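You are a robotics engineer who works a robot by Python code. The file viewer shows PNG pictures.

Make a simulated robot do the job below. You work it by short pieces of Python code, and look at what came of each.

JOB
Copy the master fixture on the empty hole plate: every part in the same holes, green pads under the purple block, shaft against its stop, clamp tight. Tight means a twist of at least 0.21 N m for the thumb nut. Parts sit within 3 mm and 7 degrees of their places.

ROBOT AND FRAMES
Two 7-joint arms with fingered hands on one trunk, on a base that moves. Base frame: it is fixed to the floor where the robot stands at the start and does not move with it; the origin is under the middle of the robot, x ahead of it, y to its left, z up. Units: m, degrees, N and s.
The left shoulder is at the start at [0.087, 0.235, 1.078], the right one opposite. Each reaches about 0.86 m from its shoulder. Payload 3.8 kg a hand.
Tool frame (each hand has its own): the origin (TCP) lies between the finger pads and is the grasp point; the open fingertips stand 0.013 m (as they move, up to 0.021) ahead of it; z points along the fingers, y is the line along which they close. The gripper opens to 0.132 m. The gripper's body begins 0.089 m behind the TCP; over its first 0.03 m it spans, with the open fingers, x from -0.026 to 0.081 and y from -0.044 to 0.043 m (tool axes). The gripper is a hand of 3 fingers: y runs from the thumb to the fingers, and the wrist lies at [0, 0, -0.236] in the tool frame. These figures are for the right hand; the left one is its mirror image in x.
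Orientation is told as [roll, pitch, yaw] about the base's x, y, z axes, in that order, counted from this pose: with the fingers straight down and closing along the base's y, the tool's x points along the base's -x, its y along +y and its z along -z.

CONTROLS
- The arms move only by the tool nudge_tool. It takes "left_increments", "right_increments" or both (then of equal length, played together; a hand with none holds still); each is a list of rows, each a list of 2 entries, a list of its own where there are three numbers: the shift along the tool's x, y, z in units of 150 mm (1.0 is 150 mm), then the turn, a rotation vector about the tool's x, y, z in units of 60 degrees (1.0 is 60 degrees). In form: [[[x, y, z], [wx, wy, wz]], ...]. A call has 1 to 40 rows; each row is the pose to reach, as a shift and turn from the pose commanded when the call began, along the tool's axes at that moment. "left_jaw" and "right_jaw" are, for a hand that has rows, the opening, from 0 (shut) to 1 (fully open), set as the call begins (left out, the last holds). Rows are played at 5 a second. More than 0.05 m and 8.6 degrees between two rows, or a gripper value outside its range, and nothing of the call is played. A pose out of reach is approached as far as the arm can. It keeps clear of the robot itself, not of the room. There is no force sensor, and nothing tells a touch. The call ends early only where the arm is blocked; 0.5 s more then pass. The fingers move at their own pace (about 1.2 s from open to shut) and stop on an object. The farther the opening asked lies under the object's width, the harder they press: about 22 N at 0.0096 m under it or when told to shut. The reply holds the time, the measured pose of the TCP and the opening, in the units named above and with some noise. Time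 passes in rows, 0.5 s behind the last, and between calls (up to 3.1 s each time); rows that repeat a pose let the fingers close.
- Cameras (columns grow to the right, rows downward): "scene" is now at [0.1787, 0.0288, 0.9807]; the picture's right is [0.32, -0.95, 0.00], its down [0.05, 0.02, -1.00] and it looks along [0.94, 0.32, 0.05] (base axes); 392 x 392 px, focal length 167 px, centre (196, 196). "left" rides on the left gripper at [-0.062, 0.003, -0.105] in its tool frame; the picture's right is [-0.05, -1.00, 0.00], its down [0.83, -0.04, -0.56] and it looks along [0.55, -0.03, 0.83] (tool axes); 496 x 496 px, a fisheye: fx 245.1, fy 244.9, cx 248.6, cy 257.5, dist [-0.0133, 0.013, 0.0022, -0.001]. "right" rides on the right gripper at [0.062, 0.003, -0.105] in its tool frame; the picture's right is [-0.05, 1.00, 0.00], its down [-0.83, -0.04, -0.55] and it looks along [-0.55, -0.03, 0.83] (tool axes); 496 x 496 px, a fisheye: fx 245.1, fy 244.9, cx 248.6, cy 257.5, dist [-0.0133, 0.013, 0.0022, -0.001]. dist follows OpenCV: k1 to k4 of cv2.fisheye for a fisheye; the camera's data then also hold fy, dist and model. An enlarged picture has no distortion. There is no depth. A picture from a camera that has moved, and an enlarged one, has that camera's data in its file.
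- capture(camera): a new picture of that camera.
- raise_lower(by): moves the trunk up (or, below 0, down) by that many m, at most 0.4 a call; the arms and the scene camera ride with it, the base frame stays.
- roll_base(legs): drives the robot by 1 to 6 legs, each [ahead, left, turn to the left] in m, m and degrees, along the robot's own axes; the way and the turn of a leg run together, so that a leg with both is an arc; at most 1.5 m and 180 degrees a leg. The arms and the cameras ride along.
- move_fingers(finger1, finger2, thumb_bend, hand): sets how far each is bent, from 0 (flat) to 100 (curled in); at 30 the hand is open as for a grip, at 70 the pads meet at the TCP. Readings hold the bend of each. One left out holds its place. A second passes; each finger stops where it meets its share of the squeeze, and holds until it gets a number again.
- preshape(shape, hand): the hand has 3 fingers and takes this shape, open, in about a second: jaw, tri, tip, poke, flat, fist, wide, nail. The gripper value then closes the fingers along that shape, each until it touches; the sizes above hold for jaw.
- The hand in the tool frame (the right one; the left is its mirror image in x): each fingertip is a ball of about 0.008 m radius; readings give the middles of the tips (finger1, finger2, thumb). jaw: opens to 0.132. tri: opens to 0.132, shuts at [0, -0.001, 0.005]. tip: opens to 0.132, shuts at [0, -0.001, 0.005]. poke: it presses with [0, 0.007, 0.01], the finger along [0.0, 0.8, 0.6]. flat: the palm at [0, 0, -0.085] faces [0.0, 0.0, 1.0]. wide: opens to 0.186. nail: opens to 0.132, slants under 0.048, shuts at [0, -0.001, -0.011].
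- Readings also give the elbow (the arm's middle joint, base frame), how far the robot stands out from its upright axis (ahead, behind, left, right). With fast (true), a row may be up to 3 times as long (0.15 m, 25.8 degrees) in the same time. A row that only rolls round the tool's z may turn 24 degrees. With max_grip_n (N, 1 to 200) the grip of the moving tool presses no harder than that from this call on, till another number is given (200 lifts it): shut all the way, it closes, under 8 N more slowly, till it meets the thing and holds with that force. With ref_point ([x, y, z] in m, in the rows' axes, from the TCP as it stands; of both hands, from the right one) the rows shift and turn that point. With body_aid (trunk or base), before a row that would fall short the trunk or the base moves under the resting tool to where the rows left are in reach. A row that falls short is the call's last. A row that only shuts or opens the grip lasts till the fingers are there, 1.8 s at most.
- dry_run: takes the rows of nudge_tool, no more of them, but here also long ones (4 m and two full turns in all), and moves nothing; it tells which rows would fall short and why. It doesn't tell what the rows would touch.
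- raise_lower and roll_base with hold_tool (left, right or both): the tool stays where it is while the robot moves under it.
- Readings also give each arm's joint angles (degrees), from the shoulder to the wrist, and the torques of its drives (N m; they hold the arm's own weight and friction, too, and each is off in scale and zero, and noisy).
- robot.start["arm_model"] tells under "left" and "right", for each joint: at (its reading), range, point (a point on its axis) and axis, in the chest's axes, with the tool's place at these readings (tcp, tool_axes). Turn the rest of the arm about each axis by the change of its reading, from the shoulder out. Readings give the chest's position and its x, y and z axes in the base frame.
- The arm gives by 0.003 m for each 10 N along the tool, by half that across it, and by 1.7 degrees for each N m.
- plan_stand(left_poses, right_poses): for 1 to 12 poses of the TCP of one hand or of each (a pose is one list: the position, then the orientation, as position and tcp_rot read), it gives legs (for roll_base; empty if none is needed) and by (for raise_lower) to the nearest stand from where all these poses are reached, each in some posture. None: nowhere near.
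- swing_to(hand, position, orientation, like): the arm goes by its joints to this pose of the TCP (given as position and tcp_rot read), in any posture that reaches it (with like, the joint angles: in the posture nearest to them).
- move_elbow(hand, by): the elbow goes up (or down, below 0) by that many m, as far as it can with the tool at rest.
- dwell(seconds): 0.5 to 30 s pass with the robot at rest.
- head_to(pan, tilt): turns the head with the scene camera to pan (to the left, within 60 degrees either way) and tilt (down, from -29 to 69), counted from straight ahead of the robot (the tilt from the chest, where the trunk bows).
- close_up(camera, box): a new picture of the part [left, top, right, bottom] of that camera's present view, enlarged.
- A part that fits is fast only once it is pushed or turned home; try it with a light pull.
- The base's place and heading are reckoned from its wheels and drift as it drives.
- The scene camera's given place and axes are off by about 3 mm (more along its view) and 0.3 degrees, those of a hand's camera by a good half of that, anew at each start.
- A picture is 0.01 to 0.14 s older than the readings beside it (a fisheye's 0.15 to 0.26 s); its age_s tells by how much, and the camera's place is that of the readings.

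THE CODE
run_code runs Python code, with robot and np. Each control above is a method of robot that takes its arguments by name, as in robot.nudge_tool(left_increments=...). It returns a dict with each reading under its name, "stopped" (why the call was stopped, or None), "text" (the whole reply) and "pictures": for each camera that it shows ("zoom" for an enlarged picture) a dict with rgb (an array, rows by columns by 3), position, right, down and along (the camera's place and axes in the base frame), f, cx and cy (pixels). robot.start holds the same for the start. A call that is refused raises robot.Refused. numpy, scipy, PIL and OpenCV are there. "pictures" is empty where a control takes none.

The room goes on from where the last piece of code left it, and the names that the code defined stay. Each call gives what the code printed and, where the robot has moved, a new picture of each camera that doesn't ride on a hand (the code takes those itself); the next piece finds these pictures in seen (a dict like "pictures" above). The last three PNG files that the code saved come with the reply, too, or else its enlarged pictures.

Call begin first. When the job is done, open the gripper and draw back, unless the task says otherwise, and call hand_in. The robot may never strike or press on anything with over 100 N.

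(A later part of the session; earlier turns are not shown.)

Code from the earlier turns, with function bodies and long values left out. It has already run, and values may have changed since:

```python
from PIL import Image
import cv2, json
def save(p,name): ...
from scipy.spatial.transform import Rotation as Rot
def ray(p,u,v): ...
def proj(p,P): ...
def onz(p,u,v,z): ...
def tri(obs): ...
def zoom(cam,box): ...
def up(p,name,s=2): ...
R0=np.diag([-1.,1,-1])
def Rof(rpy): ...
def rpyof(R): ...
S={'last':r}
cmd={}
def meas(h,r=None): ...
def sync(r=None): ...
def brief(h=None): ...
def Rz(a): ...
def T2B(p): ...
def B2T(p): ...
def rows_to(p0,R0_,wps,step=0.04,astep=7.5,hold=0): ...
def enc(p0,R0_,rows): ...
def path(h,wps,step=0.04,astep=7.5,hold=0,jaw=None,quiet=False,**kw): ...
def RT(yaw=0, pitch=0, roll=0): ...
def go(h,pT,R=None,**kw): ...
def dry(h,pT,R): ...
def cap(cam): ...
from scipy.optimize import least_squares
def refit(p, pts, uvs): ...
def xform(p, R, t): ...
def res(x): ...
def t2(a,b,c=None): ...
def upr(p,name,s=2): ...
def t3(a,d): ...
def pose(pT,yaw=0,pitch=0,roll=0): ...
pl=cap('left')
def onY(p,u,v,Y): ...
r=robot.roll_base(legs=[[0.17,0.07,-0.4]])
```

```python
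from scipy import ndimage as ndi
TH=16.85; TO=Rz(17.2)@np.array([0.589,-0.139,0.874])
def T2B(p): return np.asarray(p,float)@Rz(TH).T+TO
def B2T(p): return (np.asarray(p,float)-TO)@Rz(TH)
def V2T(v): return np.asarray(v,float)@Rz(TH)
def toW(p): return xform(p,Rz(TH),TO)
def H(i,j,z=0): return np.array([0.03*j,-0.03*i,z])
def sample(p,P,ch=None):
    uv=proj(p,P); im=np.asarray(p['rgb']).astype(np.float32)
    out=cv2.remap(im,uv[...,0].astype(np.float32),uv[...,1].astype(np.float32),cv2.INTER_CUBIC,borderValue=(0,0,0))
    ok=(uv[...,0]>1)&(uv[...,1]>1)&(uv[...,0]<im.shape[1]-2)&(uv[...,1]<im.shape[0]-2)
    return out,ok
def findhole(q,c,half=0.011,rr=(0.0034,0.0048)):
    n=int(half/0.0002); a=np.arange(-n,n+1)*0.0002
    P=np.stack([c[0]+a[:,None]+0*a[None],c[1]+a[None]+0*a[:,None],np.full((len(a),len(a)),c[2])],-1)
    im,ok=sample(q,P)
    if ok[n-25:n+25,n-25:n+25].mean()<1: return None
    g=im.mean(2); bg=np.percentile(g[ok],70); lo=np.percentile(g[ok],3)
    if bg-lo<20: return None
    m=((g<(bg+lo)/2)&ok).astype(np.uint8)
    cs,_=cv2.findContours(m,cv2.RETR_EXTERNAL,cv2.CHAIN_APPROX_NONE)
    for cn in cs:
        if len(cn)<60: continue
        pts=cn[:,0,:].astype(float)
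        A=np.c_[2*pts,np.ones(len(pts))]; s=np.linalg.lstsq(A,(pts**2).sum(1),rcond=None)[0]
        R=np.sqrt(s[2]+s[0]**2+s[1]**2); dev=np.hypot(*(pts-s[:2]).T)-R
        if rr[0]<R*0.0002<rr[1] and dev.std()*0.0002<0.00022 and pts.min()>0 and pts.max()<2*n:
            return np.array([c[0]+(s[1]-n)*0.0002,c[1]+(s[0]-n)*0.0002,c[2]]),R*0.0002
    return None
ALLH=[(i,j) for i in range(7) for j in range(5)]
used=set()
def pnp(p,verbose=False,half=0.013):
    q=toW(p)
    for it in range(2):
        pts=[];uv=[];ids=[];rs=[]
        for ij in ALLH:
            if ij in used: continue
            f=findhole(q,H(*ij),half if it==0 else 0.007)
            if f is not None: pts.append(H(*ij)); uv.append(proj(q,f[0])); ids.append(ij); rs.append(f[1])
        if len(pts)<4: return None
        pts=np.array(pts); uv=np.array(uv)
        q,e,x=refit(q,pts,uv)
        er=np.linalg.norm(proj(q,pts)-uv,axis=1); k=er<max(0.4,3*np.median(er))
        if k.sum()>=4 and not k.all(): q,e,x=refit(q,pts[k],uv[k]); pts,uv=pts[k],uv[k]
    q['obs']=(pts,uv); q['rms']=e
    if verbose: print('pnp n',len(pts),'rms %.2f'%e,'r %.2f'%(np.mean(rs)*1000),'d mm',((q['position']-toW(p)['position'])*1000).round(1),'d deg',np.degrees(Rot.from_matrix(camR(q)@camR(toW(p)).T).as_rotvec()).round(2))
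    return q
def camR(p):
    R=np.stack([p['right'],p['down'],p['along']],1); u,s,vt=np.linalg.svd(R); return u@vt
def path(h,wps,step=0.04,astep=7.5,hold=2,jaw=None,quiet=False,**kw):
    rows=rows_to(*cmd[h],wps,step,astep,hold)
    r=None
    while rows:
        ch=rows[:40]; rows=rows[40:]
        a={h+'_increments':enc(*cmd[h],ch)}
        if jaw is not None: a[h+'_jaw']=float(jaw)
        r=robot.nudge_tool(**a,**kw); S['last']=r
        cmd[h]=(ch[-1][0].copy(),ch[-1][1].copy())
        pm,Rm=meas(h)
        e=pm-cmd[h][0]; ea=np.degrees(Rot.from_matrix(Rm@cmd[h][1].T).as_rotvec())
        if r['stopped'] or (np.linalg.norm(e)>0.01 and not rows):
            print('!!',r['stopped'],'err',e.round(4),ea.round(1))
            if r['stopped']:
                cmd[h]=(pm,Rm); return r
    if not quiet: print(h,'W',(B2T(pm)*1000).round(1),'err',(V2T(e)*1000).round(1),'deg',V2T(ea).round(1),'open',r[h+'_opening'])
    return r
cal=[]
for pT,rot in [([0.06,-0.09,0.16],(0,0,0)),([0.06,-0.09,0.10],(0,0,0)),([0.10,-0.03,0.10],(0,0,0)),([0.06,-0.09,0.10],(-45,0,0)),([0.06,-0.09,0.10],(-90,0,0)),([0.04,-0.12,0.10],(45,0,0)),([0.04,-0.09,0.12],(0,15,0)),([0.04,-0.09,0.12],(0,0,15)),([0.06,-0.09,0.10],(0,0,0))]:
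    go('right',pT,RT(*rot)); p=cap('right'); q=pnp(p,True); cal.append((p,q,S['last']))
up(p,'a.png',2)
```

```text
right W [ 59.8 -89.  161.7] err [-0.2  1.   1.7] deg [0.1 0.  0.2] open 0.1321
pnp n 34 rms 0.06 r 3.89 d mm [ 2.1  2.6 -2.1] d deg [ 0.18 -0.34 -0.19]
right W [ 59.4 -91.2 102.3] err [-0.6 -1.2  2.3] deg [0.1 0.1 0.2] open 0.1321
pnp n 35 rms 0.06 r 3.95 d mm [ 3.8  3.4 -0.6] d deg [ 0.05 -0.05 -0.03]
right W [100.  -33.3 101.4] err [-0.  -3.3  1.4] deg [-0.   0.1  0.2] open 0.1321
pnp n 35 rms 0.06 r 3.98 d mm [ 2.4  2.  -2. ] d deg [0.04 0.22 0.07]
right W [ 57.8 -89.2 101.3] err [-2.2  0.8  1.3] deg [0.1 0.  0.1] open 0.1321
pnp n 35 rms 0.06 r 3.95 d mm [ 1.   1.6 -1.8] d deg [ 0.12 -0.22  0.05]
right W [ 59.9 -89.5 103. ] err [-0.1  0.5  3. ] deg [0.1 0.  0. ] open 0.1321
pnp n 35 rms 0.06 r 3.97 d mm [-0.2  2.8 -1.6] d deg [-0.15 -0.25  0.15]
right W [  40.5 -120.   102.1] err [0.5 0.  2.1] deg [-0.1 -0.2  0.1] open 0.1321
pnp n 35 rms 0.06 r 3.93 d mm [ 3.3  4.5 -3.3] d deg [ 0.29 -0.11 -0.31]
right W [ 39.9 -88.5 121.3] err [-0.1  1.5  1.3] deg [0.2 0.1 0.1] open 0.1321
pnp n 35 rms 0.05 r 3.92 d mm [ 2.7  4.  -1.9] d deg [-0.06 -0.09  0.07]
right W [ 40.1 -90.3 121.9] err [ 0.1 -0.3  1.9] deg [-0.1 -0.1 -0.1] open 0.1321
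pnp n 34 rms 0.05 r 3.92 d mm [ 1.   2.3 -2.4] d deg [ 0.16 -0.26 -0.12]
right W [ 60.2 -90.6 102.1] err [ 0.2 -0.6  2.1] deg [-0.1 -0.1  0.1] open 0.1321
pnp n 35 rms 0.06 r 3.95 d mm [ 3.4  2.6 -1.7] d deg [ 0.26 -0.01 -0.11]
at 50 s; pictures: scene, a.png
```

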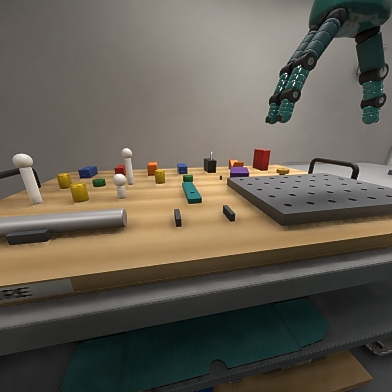

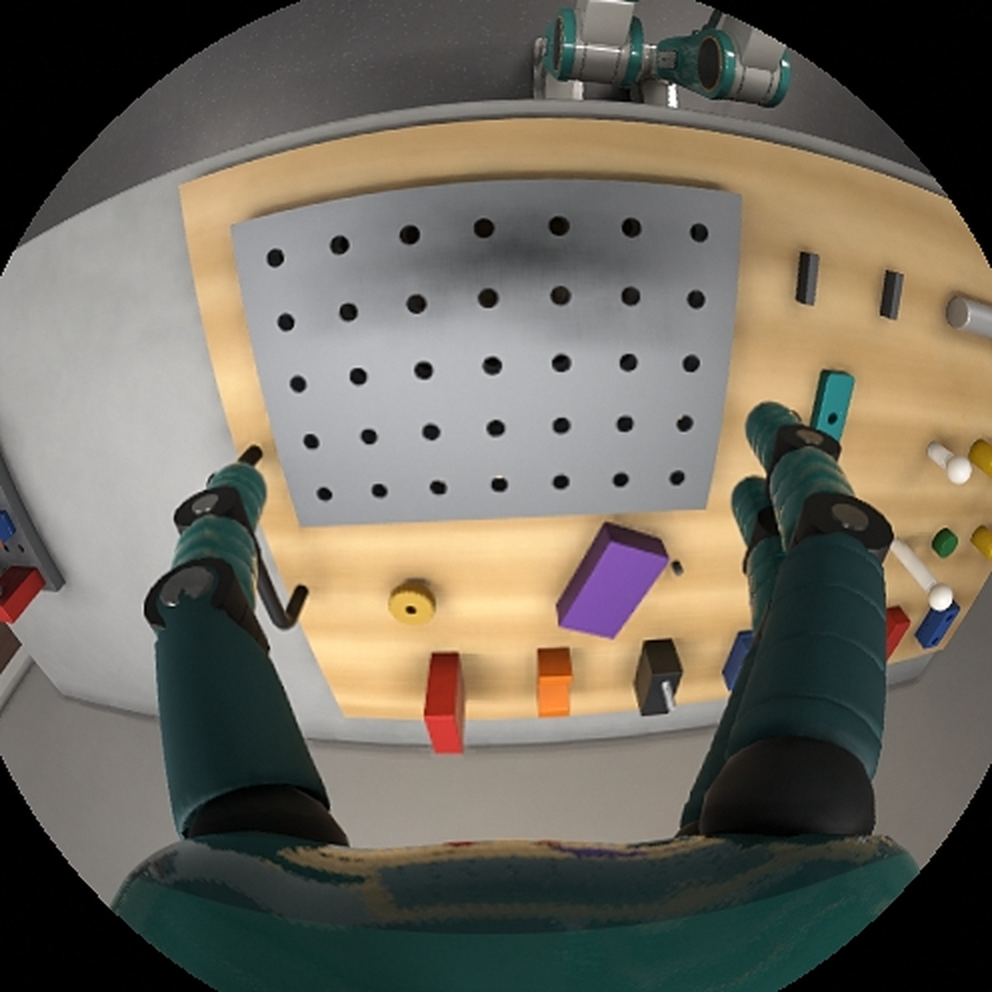

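```python
cmds=[([0.06,-0.09,0.16],(0,0,0)),([0.06,-0.09,0.10],(0,0,0)),([0.10,-0.03,0.10],(0,0,0)),([0.06,-0.09,0.10],(-45,0,0)),([0.06,-0.09,0.10],(-90,0,0)),([0.04,-0.12,0.10],(45,0,0)),([0.04,-0.09,0.12],(0,15,0)),([0.04,-0.09,0.12],(0,0,15)),([0.06,-0.09,0.10],(0,0,0))]
np.set_printoptions(suppress=True,linewidth=160)
for p,q,r in cal[:3]:
    pm,Rm_=meas('right',r); print((Rm_.T@(p['position']-pm)*1000).round(1),(Rm_.T@camR(p)).round(3).tolist())
tc=np.mean([meas('right',r)[1].T@(p['position']-meas('right',r)[0]) for p,q,r in cal],0)
Rc=Rot.from_matrix([meas('right',r)[1].T@camR(p) for p,q,r in cal]).mean().as_matrix()
def fitHE(poses):
    def f(x):
        o=[]
        for (pw,Rw),(p,q,r) in zip(poses,cal):
            Rg=Rot.from_rotvec(x[9:12]).as_matrix()
            pos=Rg@(pw+Rw@(tc+x[:3]))+x[6:9]; R=Rg@Rw@Rot.from_rotvec(x[3:6]).as_matrix()@Rc
            o.append(np.r_[(pos-q['position'])*1000,np.degrees(Rot.from_matrix(R@camR(q).T).as_rotvec())*5])
        return np.r_[np.concatenate(o),x[:3]*1000*0.4]
    s=least_squares(f,np.zeros(12),x_scale=0.001); print((s.x[:3]*1000).round(1),np.degrees(s.x[3:6]).round(2),(s.x[6:9]*1000).round(1),np.degrees(s.x[9:]).round(2)); print((s.fun[:-3].reshape(-1,6)/[1,1,1,5,5,5]).round(2)); return s.x
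xm=fitHE([(B2T(meas('right',r)[0]),Rz(TH).T@meas('right',r)[1]) for p,q,r in cal])
xc=fitHE([(np.array(a),Rz(TH).T@RT(*b)) for a,b in cmds])
print([r['chest position'] for p,q,r in cal])
```

```text
[  62.6    2.  -106. ] [[-0.051, -0.831, -0.553], [0.999, -0.041, -0.03], [0.002, -0.554, 0.833]]
[  63.     2.1 -106.2] [[-0.052, -0.832, -0.552], [0.999, -0.042, -0.031], [0.003, -0.553, 0.833]]
[  62.1    4.5 -106.2] [[-0.054, -0.831, -0.553], [0.999, -0.045, -0.031], [0.001, -0.554, 0.832]]
[-2.  -0.3 -0.4] [-0.22 -0.12 -0.02] [ 0.3  2.5 -2.4] [-0.1   0.02 -0.06]
[[ 0.55  0.83 -0.01  0.02  0.17  0.06]
 [-0.76 -0.25 -1.66  0.16 -0.19 -0.03]
 [-0.17 -1.18 -0.36  0.07 -0.38 -0.03]
 [-0.2   1.18  0.36 -0.1   0.29  0.09]
 [-0.1  -0.4   1.24  0.05 -0.03 -0.04]
 [-0.17 -0.24  1.2  -0.14  0.04  0.15]
 [-0.1   0.74 -0.32  0.16  0.07 -0.25]
 [ 1.27  0.14  0.13 -0.08  0.21 -0.05]
 [-0.33 -0.81 -0.58 -0.07 -0.16  0.11]]
[-1.7 -2.  -0.6] [-0.17 -0.02 -0.91] [ 1.8  3.8 -0.6] [-0.06 -0.05 -0.8 ]
[[ 0.44 -0.27  0.23 -0.1   0.19 -0.05]
 [-0.63  0.87 -2.12  0.05 -0.27 -0.14]
 [ 0.2   1.3   0.17  0.05 -0.45 -0.14]
 [ 1.32  0.62  0.95 -0.17  0.32  0.08]
 [-0.81 -0.09  0.19  0.09 -0.05  0.06]
 [-0.28 -0.49  1.11 -0.14  0.21  0.14]
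 [-0.45 -1.05  0.35  0.18 -0.01 -0.22]
 [ 0.76 -0.1  -0.25  0.    0.1   0.14]
 [-0.55 -0.78 -0.63  0.01 -0.04  0.11]]
[[0.2738, 0.0969, 1.0759], [0.2758, 0.0978, 1.0748], [0.2757, 0.0976, 1.0748], [0.276, 0.0981, 1.0743], [0.2736, 0.0981, 1.077], [0.274, 0.0981, 1.0773], [0.2738, 0.0974, 1.0747], [0.2741, 0.0977, 1.0747], [0.2737, 0.0983, 1.0775]]
at 50 s; pictures: none, as the robot has not moved
```

```python
tc2=tc+xm[:3]; Rc2=Rot.from_rotvec(xm[3:6]).as_matrix()@Rc
TO=TO-Rz(TH)@np.array([0.001,0.0025,-0.0022])
def toolW(q):
    Rw=camR(q)@Rc2.T; return np.array(q['position'])-Rw@tc2,Rw
def rpyW(Rw): return Rot.from_matrix(Rw@R0.T).as_euler('xyz',degrees=True)
def cmdW(h='right'): return B2T(cmd[h][0]),Rz(TH).T@cmd[h][1]
def measW(h='right'): return B2T(meas(h)[0]),Rz(TH).T@meas(h)[1]
def rel(d,rv=(0,0,0),h='right',**kw):
    # d in mm, rv in degrees, plate axes
    p,R=cmd[h]
    return path(h,[(p+Rz(TH)@np.asarray(d,float)/1000,Rot.from_rotvec(Rz(TH)@np.radians(rv)).as_matrix()@R)],**kw)
def show():
    q=pnp(cap('right')); pw,Rw=toolW(q)
    print('true',(pw*1000).round(2),rpyW(Rw).round(2),'| cmd',(cmdW()[0]*1000).round(1),'| meas',(measW()[0]*1000).round(1),rpyW(measW()[1]).round(1))
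show()
for d in [(0,0,0),(0,0,0),(1,0,0),(1,0,0),(1,0,0),(-1,0,0),(-1,0,0),(-1,0,0),(0,1,0),(0,1,0),(0,1,0),(0,-1,0),(0,-1,0),(0,-1,0),(0,0,-5),(0,0,-5),(0,0,-5),(0,0,-5),(0,0,5),(0,0,5),(0,0,-10)]:
    rel(d,quiet=True); print(d,end=' '); show()
```

```text
true [ 60.43 -87.2  100.25] [-0.13  0.08 -0.02] | cmd [ 61.  -87.5  97.8] | meas [ 61.2 -88.1  99.9] [-0.1 -0.1  0.1]
(0, 0, 0) true [ 60.32 -87.48 100.39] [-0.15 -0.01  0.02] | cmd [ 61.  -87.5  97.8] | meas [ 61.1 -88.1  99.9] [-0.  -0.1  0.2]
(0, 0, 0) true [ 60.3  -87.52 100.42] [-0.14 -0.03  0.01] | cmd [ 61.  -87.5  97.8] | meas [ 61.1 -88.1  99.9] [-0.  -0.1  0.2]
(1, 0, 0) true [ 61.5  -87.66 100.16] [-0.18 -0.02  0.01] | cmd [ 62.  -87.5  97.8] | meas [ 62.7 -87.6  99.5] [-0.  -0.1  0.2]
(1, 0, 0) true [ 62.93 -87.84  99.56] [-0.15  0.01 -0.02] | cmd [ 63.  -87.5  97.8] | meas [ 63.5 -87.  100.2] [-0.  -0.1  0.2]
(1, 0, 0) true [ 63.82 -87.99  99.55] [-0.16 -0.05 -0.02] | cmd [ 64.  -87.5  97.8] | meas [ 64.  -87.6  99. ] [-0.  -0.1  0.2]
(-1, 0, 0) true [ 62.91 -87.8  100.37] [-0.19 -0.02  0.01] | cmd [ 63.  -87.5  97.8] | meas [ 63.6 -87.4  99.8] [-0.  -0.1  0.2]
(-1, 0, 0) true [ 62.92 -87.81 100.5 ] [-0.19 -0.01 -0.01] | cmd [ 62.  -87.5  97.8] | meas [ 63.7 -87.4  99.9] [-0.  -0.1  0.2]
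(-1, 0, 0) true [ 61.4  -88.21  99.59] [-0.18 -0.   -0.01] | cmd [ 61.  -87.5  97.8] | meas [ 61.1 -87.8  99.7] [-0.  -0.1  0.2]
(0, 1, 0) true [ 60.19 -87.28  99.93] [-0.19 -0.04  0.02] | cmd [ 61.  -86.5  97.8] | meas [ 59.6 -85.7 100.2] [-0.  -0.1  0.2]
(0, 1, 0) true [ 59.44 -86.    98.98] [-0.19 -0.05  0.01] | cmd [ 61.  -85.5  97.8] | meas [ 60.1 -85.4  99.5] [-0.  -0.1  0.2]
(0, 1, 0) true [ 59.47 -85.15  98.81] [-0.18 -0.04  0.  ] | cmd [ 61.  -84.5  97.8] | meas [ 60.3 -84.2  98.5] [-0.  -0.1  0.2]
(0, -1, 0) true [ 60.37 -86.16  99.83] [-0.19 -0.03  0.04] | cmd [ 61.  -85.5  97.8] | meas [ 60.6 -86.2 101.1] [-0.  -0.1  0.2]
(0, -1, 0) true [ 60.44 -86.3   98.98] [-0.14 -0.03  0.01] | cmd [ 61.  -86.5  97.8] | meas [ 61.4 -87.3  99.3] [-0.  -0.1  0.2]
(0, -1, 0) true [ 60.65 -87.54  98.97] [-0.16 -0.04  0.04] | cmd [ 61.  -87.5  97.8] | meas [ 61.3 -88.   98.9] [-0.  -0.1  0.2]
(0, 0, -5) true [ 61.26 -88.03  94.81] [-0.21  0.05 -0.  ] | cmd [ 61.  -87.5  92.8] | meas [ 62.2 -87.6  94.8] [-0.  -0.1  0.2]
(0, 0, -5) true [ 61.58 -87.09  89.58] [-0.18  0.01 -0.03] | cmd [ 61.  -87.5  87.8] | meas [ 62.2 -88.   89.5] [-0.  -0.1  0.2]
(0, 0, -5) true [ 60.3  -86.62  84.63] [-0.15  0.    0.01] | cmd [ 61.  -87.5  82.8] | meas [ 61.4 -86.6  85. ] [-0.  -0.1  0.2]
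(0, 0, -5) true [ 60.78 -87.97  79.99] [-0.17 -0.    0.02] | cmd [ 61.  -87.5  77.8] | meas [ 60.  -88.1  80.4] [-0.  -0.1  0.2]
(0, 0, 5) true [ 60.71 -87.77  84.78] [-0.14 -0.07  0.  ] | cmd [ 61.  -87.5  82.8] | meas [ 61.5 -87.6  85.5] [-0.  -0.1  0.2]
(0, 0, 5) true [ 60.93 -87.07  89.17] [-0.2  -0.01  0.01] | cmd [ 61.  -87.5  87.8] | meas [ 60.1 -87.9  88. ] [-0.  -0.1  0.2]
(0, 0, -10) true [ 60.64 -87.68  79.28] [-0.19  0.08  0.02] | cmd [ 61.  -87.5  77.8] | meas [ 61.4 -88.2  78.8] [-0.  -0.1  0.2]
at 65 s; pictures: scene
```

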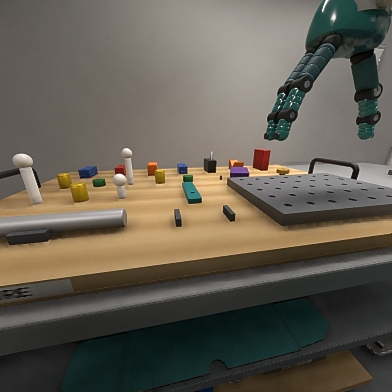

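```python
def tile(ims,name,cols=None,s=1.0):
    ims=[np.asarray(i['rgb'] if isinstance(i,dict) else i).astype(np.uint8) for i in ims]
    hh=max(i.shape[0] for i in ims); ims=[cv2.resize(i,(int(i.shape[1]*hh/i.shape[0]),hh),interpolation=cv2.INTER_CUBIC) for i in ims]
    cols=cols or len(ims)
    while len(ims)%cols: ims.append(np.zeros_like(ims[0]))
    im=np.vstack([np.hstack(ims[k:k+cols]) for k in range(0,len(ims),cols)])
    if s!=1: im=cv2.resize(im,None,fx=s,fy=s,interpolation=cv2.INTER_CUBIC)
    Image.fromarray(im).save(name)
def zoomat(cam,PB,halfw,ref=None):
    ref=ref or cap(cam); uv=proj(ref,PB); d=np.linalg.norm(np.asarray(PB)-ref['position']); hp=halfw/d*ref['f']
    n=ref['rgb'].shape[0]
    if ref.get('model')!='fisheye':
        c=(np.asarray(PB)-ref['position'])@ref['along']/d; hp=hp/c**1.5
    hp=min(hp,n/2); u=np.clip(uv[0],hp,n-hp); v=np.clip(uv[1],hp,n-hp)
    return zoom(cam,[u-hp,v-hp,u+hp,v+hp])
r=robot.head_to(pan=-25,tilt=10); S['last']=r
go('right',[0.06,-0.05,0.09],RT(0))
A=[];B=[]
for sh in ['jaw','tri','tip','nail']:
    r=robot.preshape(shape=sh,hand='right'); S['last']=r
    rel((0,0,0),hold=6,jaw=0.022/0.132)
    print(sh,S['last']['right_fingertips'],S['last']['right_bend'])
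    A.append(zoomat('scene',meas('right')[0]+[0,0,0.03],0.07)); B.append(cap('right'))
tile(A,'a.png',2,1.3); tile(B,'b.png',2)
```

```text
right W [ 60.2 -50.4  91. ] err [ 0.2 -0.4  1. ] deg [ 0.  -0.1  0. ] open 0.1321
right W [ 60.4 -50.   90.8] err [0.4 0.  0.8] deg [ 0.  -0.1  0.1] open 0.0219
jaw [[0.0118, 0.0198, 0.0048], [-0.0119, 0.0182, 0.005], [-0.0005, -0.0195, 0.004]] [63.0, 63.0, 63.0]
right W [ 60.4 -50.   90.8] err [0.4 0.  0.8] deg [ 0.  -0.1  0.1] open 0.0229
tri [[0.0118, 0.0195, 0.005], [-0.0116, 0.0191, 0.0042], [0.0004, -0.0204, 0.0039]] [63.0, 63.0, 63.0]
right W [ 60.4 -50.   90.8] err [0.4 0.  0.8] deg [ 0.  -0.1  0.1] open 0.0217
tip [[0.0122, 0.0192, 0.0052], [-0.0121, 0.0191, 0.0049], [0.0004, -0.0203, 0.003]] [63.0, 63.0, 63.0]
right W [ 60.4 -50.   90.8] err [0.4 0.  0.8] deg [ 0.  -0.1  0.1] open 0.0221
nail [[0.0127, 0.0192, -0.0114], [-0.0115, 0.0189, -0.0111], [0.0001, -0.02, -0.0121]] [69.0, 69.0, 52.0]
at 85 s; pictures: scene, a.png, b.png
```

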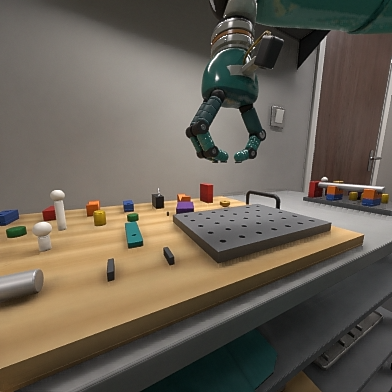

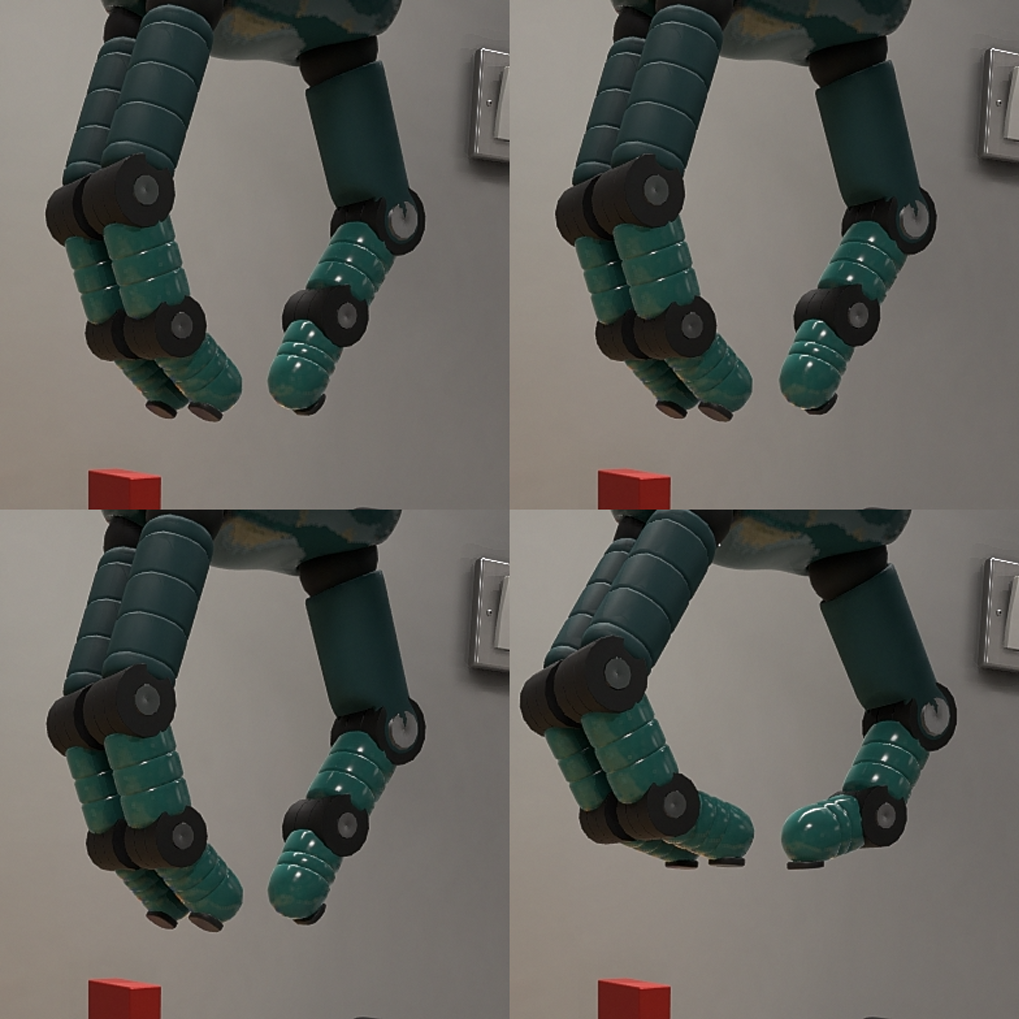

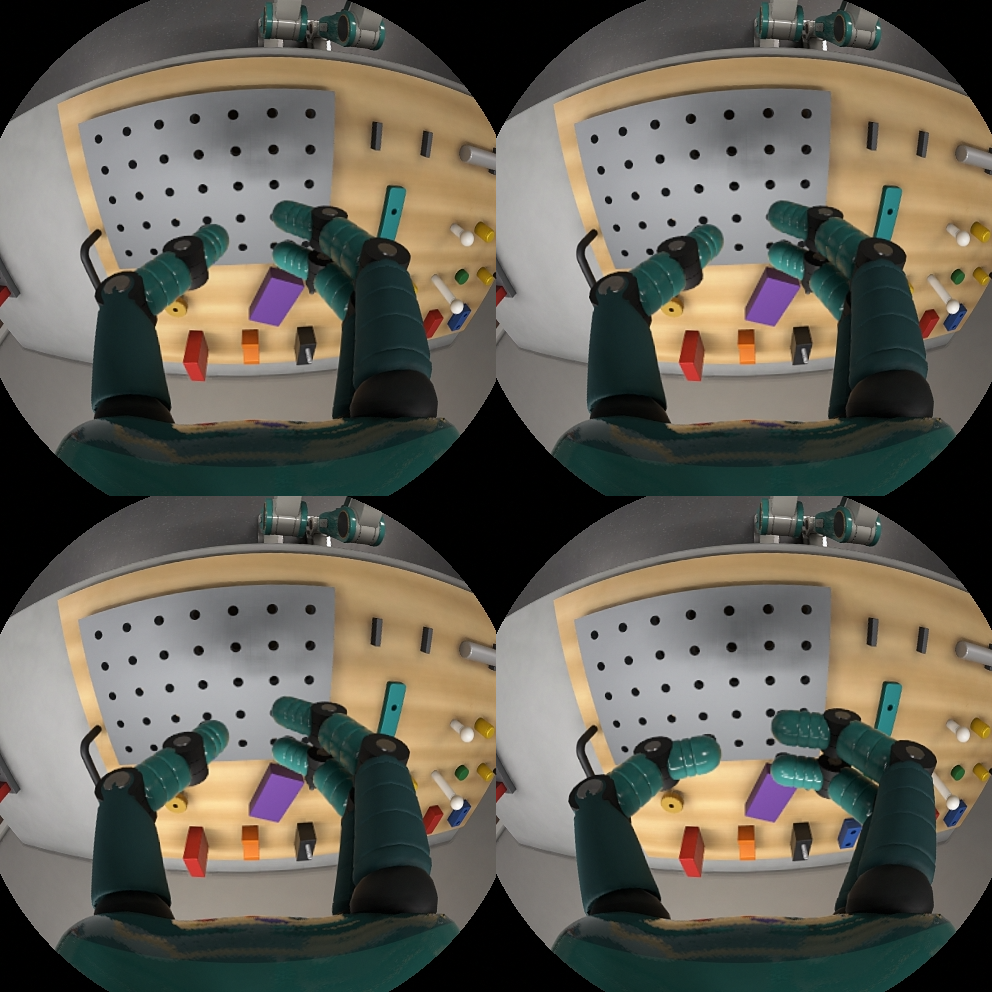

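```python
r=robot.preshape(shape='jaw',hand='right'); S['last']=r
def withpose(z,q):
    z=dict(z)
    for k in('position','right','down','along'): z[k]=np.array(q[k])
    return z
def ortho(q,z,x0,x1,y0,y1,res=0.0004):
    xs=np.arange(x1,x0,-res); ys=np.arange(y1,y0,-res)
    P=np.stack([xs[:,None]+0*ys[None],ys[None]+0*xs[:,None],np.full((len(xs),len(ys)),z)],-1)
    im,ok=sample(q,P); return np.clip(im,0,255).astype(np.uint8)
go('right',[0.10,0.03,0.17],RT(0),jaw=1); v1=pnp(cap('right'),True)
v1a=withpose(zoom('right',[150,190,330,370]),v1); up(v1a,'a.png',2.2)
go('right',[0.12,-0.10,0.09],RT(0)); v2=pnp(cap('right'),True)
v2a=withpose(zoom('right',[185,200,385,400]),v2); up(v2a,'b.png',2.2)
```

```text
right W [ 97.9  28.3 170.2] err [-2.1 -1.7  0.2] deg [ 0.  -0.1  0.1] open 0.1318
pnp n 35 rms 0.05 r 3.91 d mm [3.4 3.1 1.9] d deg [-0.02  0.06 -0.01]
right W [ 118.7 -102.8   91.2] err [-1.3 -2.8  1.2] deg [ 0.  -0.1  0.1] open 0.1318
pnp n 35 rms 0.07 r 4.03 d mm [ 1.1 -0.5  0.3] d deg [ 0.26 -0.12  0.04]
at 89 s; pictures: scene, a.png, b.png
```

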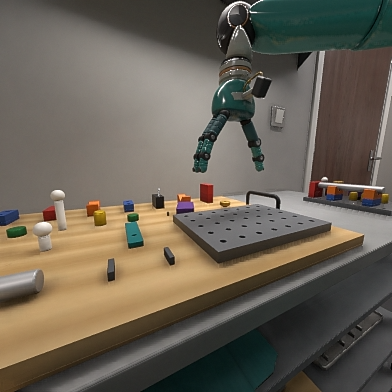

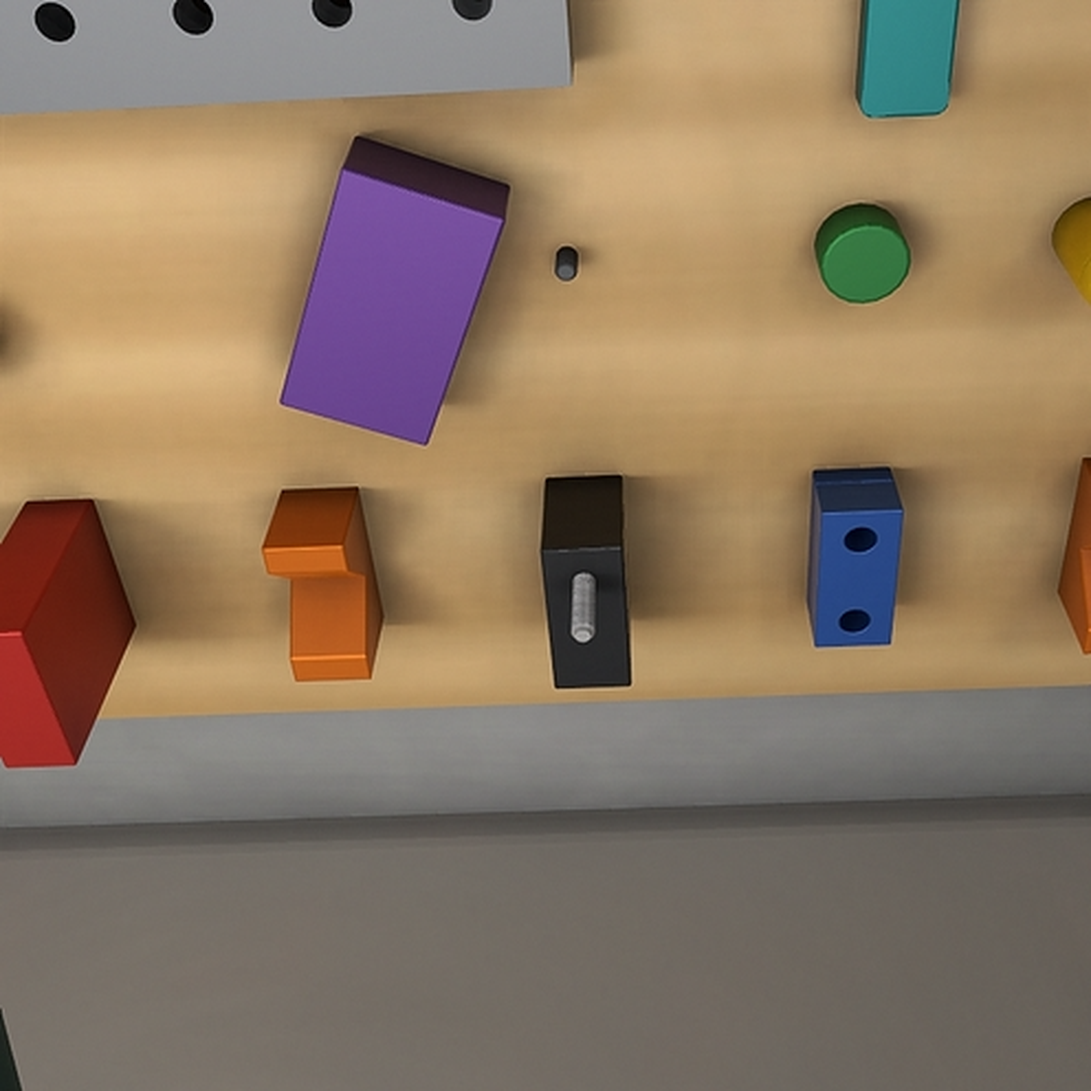

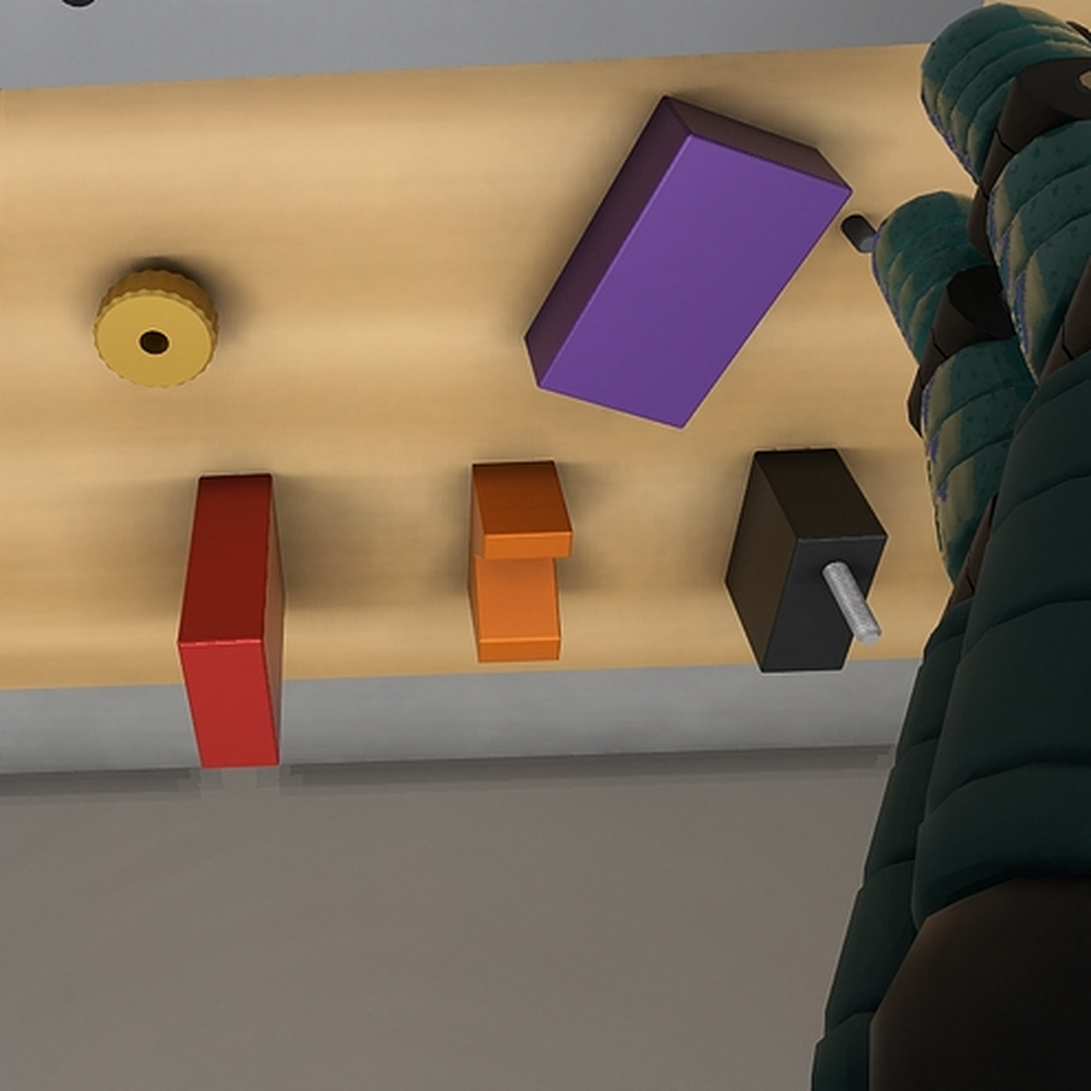

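```python
def px(uv,s): return ((uv[0]+.0)/s-.5,(uv[1]+.0)/s-.5)
def tt(a,b):
    X,e=tri([(v1a,*px(a,2.2)),(v2a,*px(b,2.2))]); return (X*1000).round(1),e*1000
for n,a,b in [('black bot nr',(546,477),(755,451)),('black bot nl',(622,475),(836,449)),('black top nr',(541,549),(797,539)),('black top nl',(622,548),(887,536)),('black top fr',(555,688),(762,672)),('black top fl',(631,686),(843,670)),('stud top',(583,634),(870,635)),
 ('or bot nr',(281,490),(473,464)),('or bot nl',(358,487),(554,461)),('or top nr',(262,547),(484,534)),('or top nl',(343,545),(573,531)),('or top fr',(296,680),(478,662)),('or top fl',(371,679),(559,660)),
 ('red bot nr',(27,502),(199,476)),('red bot nl',(94,499),(271,474)),('red top nl',(22,631),(262,640)),('red top fl',(76,765),(279,765)),
 ('pur top',(343,168),(689,134)),('pur top',(504,219),(852,191)),('pur top',(428,445),(683,429)),('pur top',(280,403),(538,386)),('pur bot',(357,136),(665,96))]:
    print(n,*tt(a,b))
zz=zoom('right',[130,40,330,240]); qz=pnp(zz,True); print((qz['position']-v2['position'])*1000,np.degrees(Rot.from_matrix(camR(qz)@camR(v2).T).as_rotvec()))
pts,uv=qz['obs']; print('mean px offset',(uv-proj(withpose(zz,v2),pts)).mean(0),zz['f'])
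zz=zoom('right',[200,80,300,180]); qz=pnp(zz,True)
pts,uv=qz['obs']; print('mean px offset',(uv-proj(withpose(zz,v2),pts)).mean(0),zz['f'])
```

```text
black bot nr [259.9   5.  -15.5] [0. 0.]
black bot nl [260.2  26.4 -15.4] [0. 0.]
black top nr [260.3   4.8  15.3] [0.1 0.1]
black top nl [260.2  26.1  15.9] [0.2 0.2]
black top fr [310.6   4.8  16.4] [0. 0.]
black top fl [310.7  26.4  16.5] [0. 0.]
stud top [270.4  15.6  36.6] [0.3 0.3]
or bot nr [260.2 -70.4 -15.1] [0.1 0.1]
or bot nl [260.7 -48.6 -15.5] [0. 0.]
or top nr [260.7 -70.5   9.4] [0.1 0.1]
or top nl [260.6 -48.5   9.9] [0.1 0.1]
or top fr [310.7 -70.6   9.8] [0.2 0.2]
or top fl [310.4 -48.5  10.5] [0. 0.]
red bot nr [ 262.4 -144.9  -17. ] [0. 0.]
red bot nl [ 261.9 -125.1  -16.3] [0.1 0.1]
red top nl [ 260.9 -124.9   38.7] [0.2 0.2]
red top fl [ 309.9 -124.7   39.1] [0.1 0.1]
pur top [155.8 -32.4   3.3] [0.1 0.1]
pur top [170.3   2.8   3.5] [0. 0.]
pur top [233.8 -23.    3.4] [0.1 0.1]
pur top [218.4 -58.7   3.8] [0. 0.]
pur bot [155.8 -32.2 -15.3] [0.1 0.1]
pnp n 29 rms 0.05 r 4.13 d mm [ 1.3 -0.7  0.1] d deg [0.26 0.01 0.01]
[ 0.19317404 -0.25196142 -0.20133501] [-0.00567178  0.13205686 -0.02770644]
mean px offset [0.67139688 0.7433546 ] 373.8
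pnp n 6 rms 0.07 r 4.15 d mm [-0.8  0.3  0.3] d deg [-0.05 -0.6  -0.01]
mean px offset [1.77913486 1.54906419] 856.5
at 89 s; pictures: 165_zoom.png, 166_zoom.png
```

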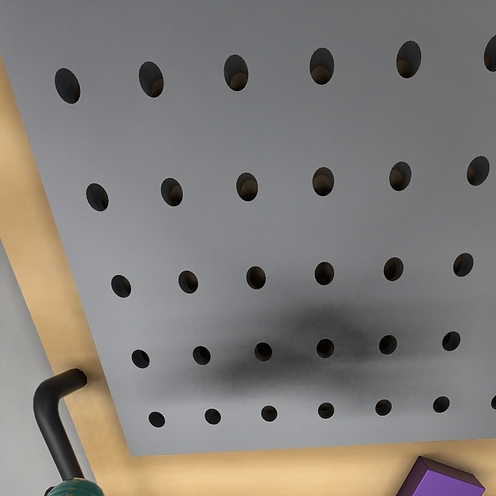

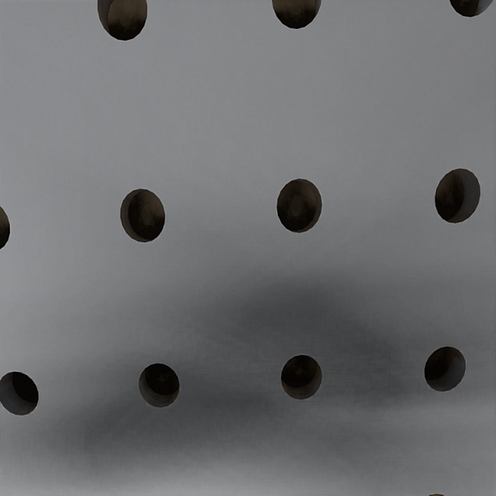

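```python
def fixpp(p):
    p=dict(p); p['cx']=p['cx']-0.5; p['cy']=p['cy']-0.5; return p
def cap(cam): return fixpp(robot.capture(camera=cam)['pictures'][cam])
def zoom(cam,box): return fixpp(robot.close_up(camera=cam,box=[float(b) for b in box])['pictures']['zoom'])
v2=pnp(cap('right'),True)
for bx in ([130,40,330,240],[200,80,300,180],[150,120,290,260]):
    zz=zoom('right',bx); qz=pnp(zz); pts,uv=qz['obs']; print('mean px offset',(uv-proj(withpose(zz,v2),pts)).mean(0),zz['f'])
cal=[(fixpp(p),refit(fixpp(q),*q['obs'])[0],r) for p,q,r in cal]
xm=fitHE([(B2T(meas('right',r)[0]),Rz(TH).T@meas('right',r)[1]) for p,q,r in cal])
tc2=tc+xm[:3]; Rc2=Rot.from_rotvec(xm[3:6]).as_matrix()@Rc
# ---- models: list of edge samples (point, tangent), in part frame (origin bottom middle)
def seg(a,b,n=None,trim=1.5):
    a=np.array(a,float);b=np.array(b,float);L=np.linalg.norm(b-a); n=n or max(3,int(L/1.5))
    t=np.linspace(trim/L,1-trim/L,n)[:,None]; return a+(b-a)*t,np.tile((b-a)/L,(n,1))
def circ(c,r,n=40,e1=(1,0,0),e2=(0,1,0)):
    a=np.arange(n)*2*np.pi/n; e1=np.array(e1,float);e2=np.array(e2,float)
    return np.array(c)+r*(np.cos(a)[:,None]*e1+np.sin(a)[:,None]*e2),-np.sin(a)[:,None]*e1+np.cos(a)[:,None]*e2
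def m_box(L,W,Hh,top=True,z0=0):
    def f(c):
        o=[]; hx,hy=L/2,W/2
        vis={'x+':c[0]>hx,'x-':c[0]<-hx,'y+':c[1]>hy,'y-':c[1]<-hy}
        E={'x+':((hx,-hy),(hx,hy)),'x-':((-hx,-hy),(-hx,hy)),'y+':((-hx,hy),(hx,hy)),'y-':((-hx,-hy),(hx,-hy))}
        for k,(a,b) in E.items():
            if top is True or k[0]=='x': o.append(seg((*a,Hh),(*b,Hh)))
            elif top:
                o.append(seg((-hx,a[1],Hh),(-hx+top,a[1],Hh))); o.append(seg((hx-top,a[1],Hh),(hx,a[1],Hh)))
            if vis[k] and (abs(c[0])>hx+10 if k[0]=='x' else abs(c[1])>hy+10): o.append(seg((*a,z0),(*b,z0)))
        for sx in(-1,1):
            for sy in(-1,1):
                if vis['x'+'-+'[sx>0]] or vis['y'+'-+'[sy>0]]: o.append(seg((sx*hx,sy*hy,z0),(sx*hx,sy*hy,Hh)))
        return o
    return f
def m_sum(*fs): return lambda c:sum([f(c) for f in fs],[])
def m_circ(c0,r): return lambda c:[circ(c0,r,24)]
def m_cyl(r,z0,z1,rt=None,zt=None,bottom=True,x0=0):
    def f(c):
        c=c-np.array([x0,0,0]); o=[]; d=np.hypot(c[0],c[1]); a0=np.arctan2(c[1],c[0]); da=np.arccos(min(1,r/d))
        for s in(-1,1):
            a=a0+s*da; o.append(seg((r*np.cos(a),r*np.sin(a),z0),(r*np.cos(a),r*np.sin(a),z1),trim=0.8))
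        if bottom:
            P,T=circ((0,0,z0),r,48); k=(P[:,0]*c[0]+P[:,1]*c[1])/d/r>np.cos(da)+0.05; o.append((P[k],T[k]))
        if rt: o.append(circ((0,0,zt),rt,48))
        return [(P+[x0,0,0],T) for P,T in o]
    return f
def m_ball(z,r):
    def f(c):
        v=c-np.array([0,0,z]); d=np.linalg.norm(v); v=v/d; e1=np.cross(v,[0,0,1]); e1/=np.linalg.norm(e1); e2=np.cross(v,e1)
        return [circ(np.array([0,0,z])+v*r*r/d,r*np.sqrt(1-r*r/d/d),48,e1,e2)]
    return f
def edges(model,q,pos,R):
    c=R.T@(np.array(q['position'])-pos)*1000; o=model(c)
    return np.vstack([a for a,b in o])/1000,np.vstack([b for a,b in o])
def fitpart(model,views,pos,R,sig=(3,3,1,1,1,3),ranges=(3,1.5,0.8,0.5),masks=None,name=None,verbose=True,thr=3.0):
    pos0,Rr0=np.array(pos,float),R.copy(); x=np.zeros(6); sig=np.array(sig,float)
    def mk(x): return pos0+x[:3]/1000,Rot.from_rotvec(np.radians(x[3:])).as_matrix()@Rr0
    ims=[cv2.GaussianBlur(np.sqrt(np.asarray(v['rgb']).astype(np.float32)+8)*16,(0,0),1.0) for v in views]
    for rg in ranges:
        pos,R=mk(x); D=[]
        for vi,(q,im) in enumerate(zip(views,ims)):
            P,T=edges(model,q,pos,R); Pw=P@R.T+pos; uv=proj(q,Pw); t=proj(q,Pw+T@R.T*1e-4)-uv; t/=np.linalg.norm(t,axis=1)[:,None]+1e-12; nn=np.stack([-t[:,1],t[:,0]],1)
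            ppm=q['f']/((pos-q['position'])@q['along'])/1000
            n=max(3,int(rg*ppm*2)); s=np.arange(-n-1,n+2)*0.5; prof=0
            for k in(-1.5,0,1.5):
                U=(uv+k*t)[:,None,:]+s[None,:,None]*nn[:,None,:]
                prof=prof+cv2.remap(im,U[...,0].astype(np.float32),U[...,1].astype(np.float32),cv2.INTER_LINEAR,borderMode=cv2.BORDER_REPLICATE)/3
            g=np.linalg.norm(prof[:,2:]-prof[:,:-2],axis=2); s=s[1:-1]
            gw=g*np.exp(-0.5*(s/(n*0.5*0.9))**2); pk=np.zeros_like(g,bool); pk[:,1:-1]=(g[:,1:-1]>=g[:,2:])&(g[:,1:-1]>g[:,:-2])
            k=np.clip((gw*pk).argmax(1),1,len(s)-2); ii=np.arange(len(k)); a,b,c=g[ii,k-1],g[ii,k],g[ii,k+1]
            off=s[k]+0.5*np.clip(0.5*(a-c)/(a-2*b+c-1e-9),-1,1); tg=uv+off[:,None]*nn
            hh,ww=im.shape[:2]; ok=pk[ii,k]&(b>thr)&(uv[:,0]>3)&(uv[:,1]>3)&(uv[:,0]<ww-4)&(uv[:,1]<hh-4)
            if masks and masks[vi] is not None:
                ok&=~masks[vi][np.clip(uv[:,1].astype(int),0,hh-1),np.clip(uv[:,0].astype(int),0,ww-1)]
            D.append((q,P[ok],tg[ok],nn[ok],ppm))
        def f(x):
            p_,R_=mk(x); return np.concatenate([((proj(q,P@R_.T+p_)-tg)*nn).sum(1)/ppm for q,P,tg,nn,ppm in D])
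        w=None; sc=max(0.12,rg/5)
        for _ in range(5):
            e=f(x); w=1/np.sqrt(1+(e/sc)**2) if _ or rg<ranges[0] else np.ones_like(e)*0.5
            J=np.stack([(f(x+np.eye(6)[k]*1e-3)-e)/1e-3 for k in range(6)],1)
            A=np.vstack([J*w[:,None]/0.6,np.diag(1/sig)]); b=np.r_[-e*w/0.6,-x/sig]
            x=x+np.linalg.lstsq(A,b,rcond=None)[0]
    pos,R=mk(x); e=f(x)
    if verbose: print('  part',(pos*1000).round(2),'rpy',Rot.from_matrix(R).as_euler('xyz',degrees=True).round(2),'n',len(e),'in %.2f'%(np.abs(e)<0.25).mean(),'med %.2f'%np.median(np.abs(e)))
    if name: overlay(model,views,pos,R,name,D)
    return pos,R
def overlay(model,views,pos,R,name,D=None,extra=None):
    out=[]
    for vi,q in enumerate(views):
        s=(900 if len(views)==1 else 700)/q['rgb'].shape[0]
        im=cv2.resize(np.asarray(q['rgb']).astype(np.uint8),None,fx=s,fy=s,interpolation=cv2.INTER_CUBIC)
        P,T=edges(model,q,pos,R)
        for u in (proj(q,P@R.T+pos)+0.5)*s-0.5: cv2.circle(im,(int(u[0]*16),int(u[1]*16)),20,(255,0,255),-1,cv2.LINE_AA,4)
        if extra is not None:
            for u in (proj(q,extra)+0.5)*s-0.5: cv2.circle(im,(int(u[0]*16),int(u[1]*16)),16,(0,255,0),-1,cv2.LINE_AA,4)
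        out.append(im)
    tile(out,name)
MB=m_sum(m_box(50,22,20),m_circ((15,0,20),4.15),m_circ((-15,0,20),4.15))
v1a=fixpp(v1a); v1=refit(fixpp(v1),*v1['obs'])[0]; v1a=withpose(v1a,v1)
pb,Rb=fitpart(MB,[v1a],[0.2855,0.0905,-0.016],np.eye(3),sig=(3,3,.1,.1,.1,2),name='a.png')
```

```text
pnp n 35 rms 0.08 r 4.03 d mm [ 0.9 -0.5  0.2] d deg [ 0.18 -0.06  0.  ]
mean px offset [0.18057585 0.00258993] 373.8
mean px offset [ 0.3166757  -0.37040194] 856.5
mean px offset [-0.08171408  0.14701221] 723.8
[-1.9 -0.4 -0.4] [-0.15 -0.02  0.01] [-0.7  0.  -0.3] [-0.1   0.01 -0.08]
[[ 0.66  0.85  0.03  0.02  0.18  0.05]
 [-0.74 -0.26 -1.64  0.16 -0.18 -0.04]
 [-0.26 -1.13 -0.42  0.05 -0.41 -0.02]
 [-0.18  1.18  0.37 -0.1   0.29  0.08]
 [-0.12 -0.4   1.23  0.05 -0.04 -0.04]
 [-0.2  -0.26  1.2  -0.14  0.03  0.15]
 [-0.1   0.72 -0.32  0.17  0.07 -0.25]
 [ 1.26  0.13  0.13 -0.08  0.21 -0.04]
 [-0.32 -0.82 -0.57 -0.07 -0.15  0.11]]
  part [285.19  90.24 -16.01] rpy [0.01 0.01 0.06] n 222 in 0.84 med 0.10
at 89 s; pictures: a.png
```

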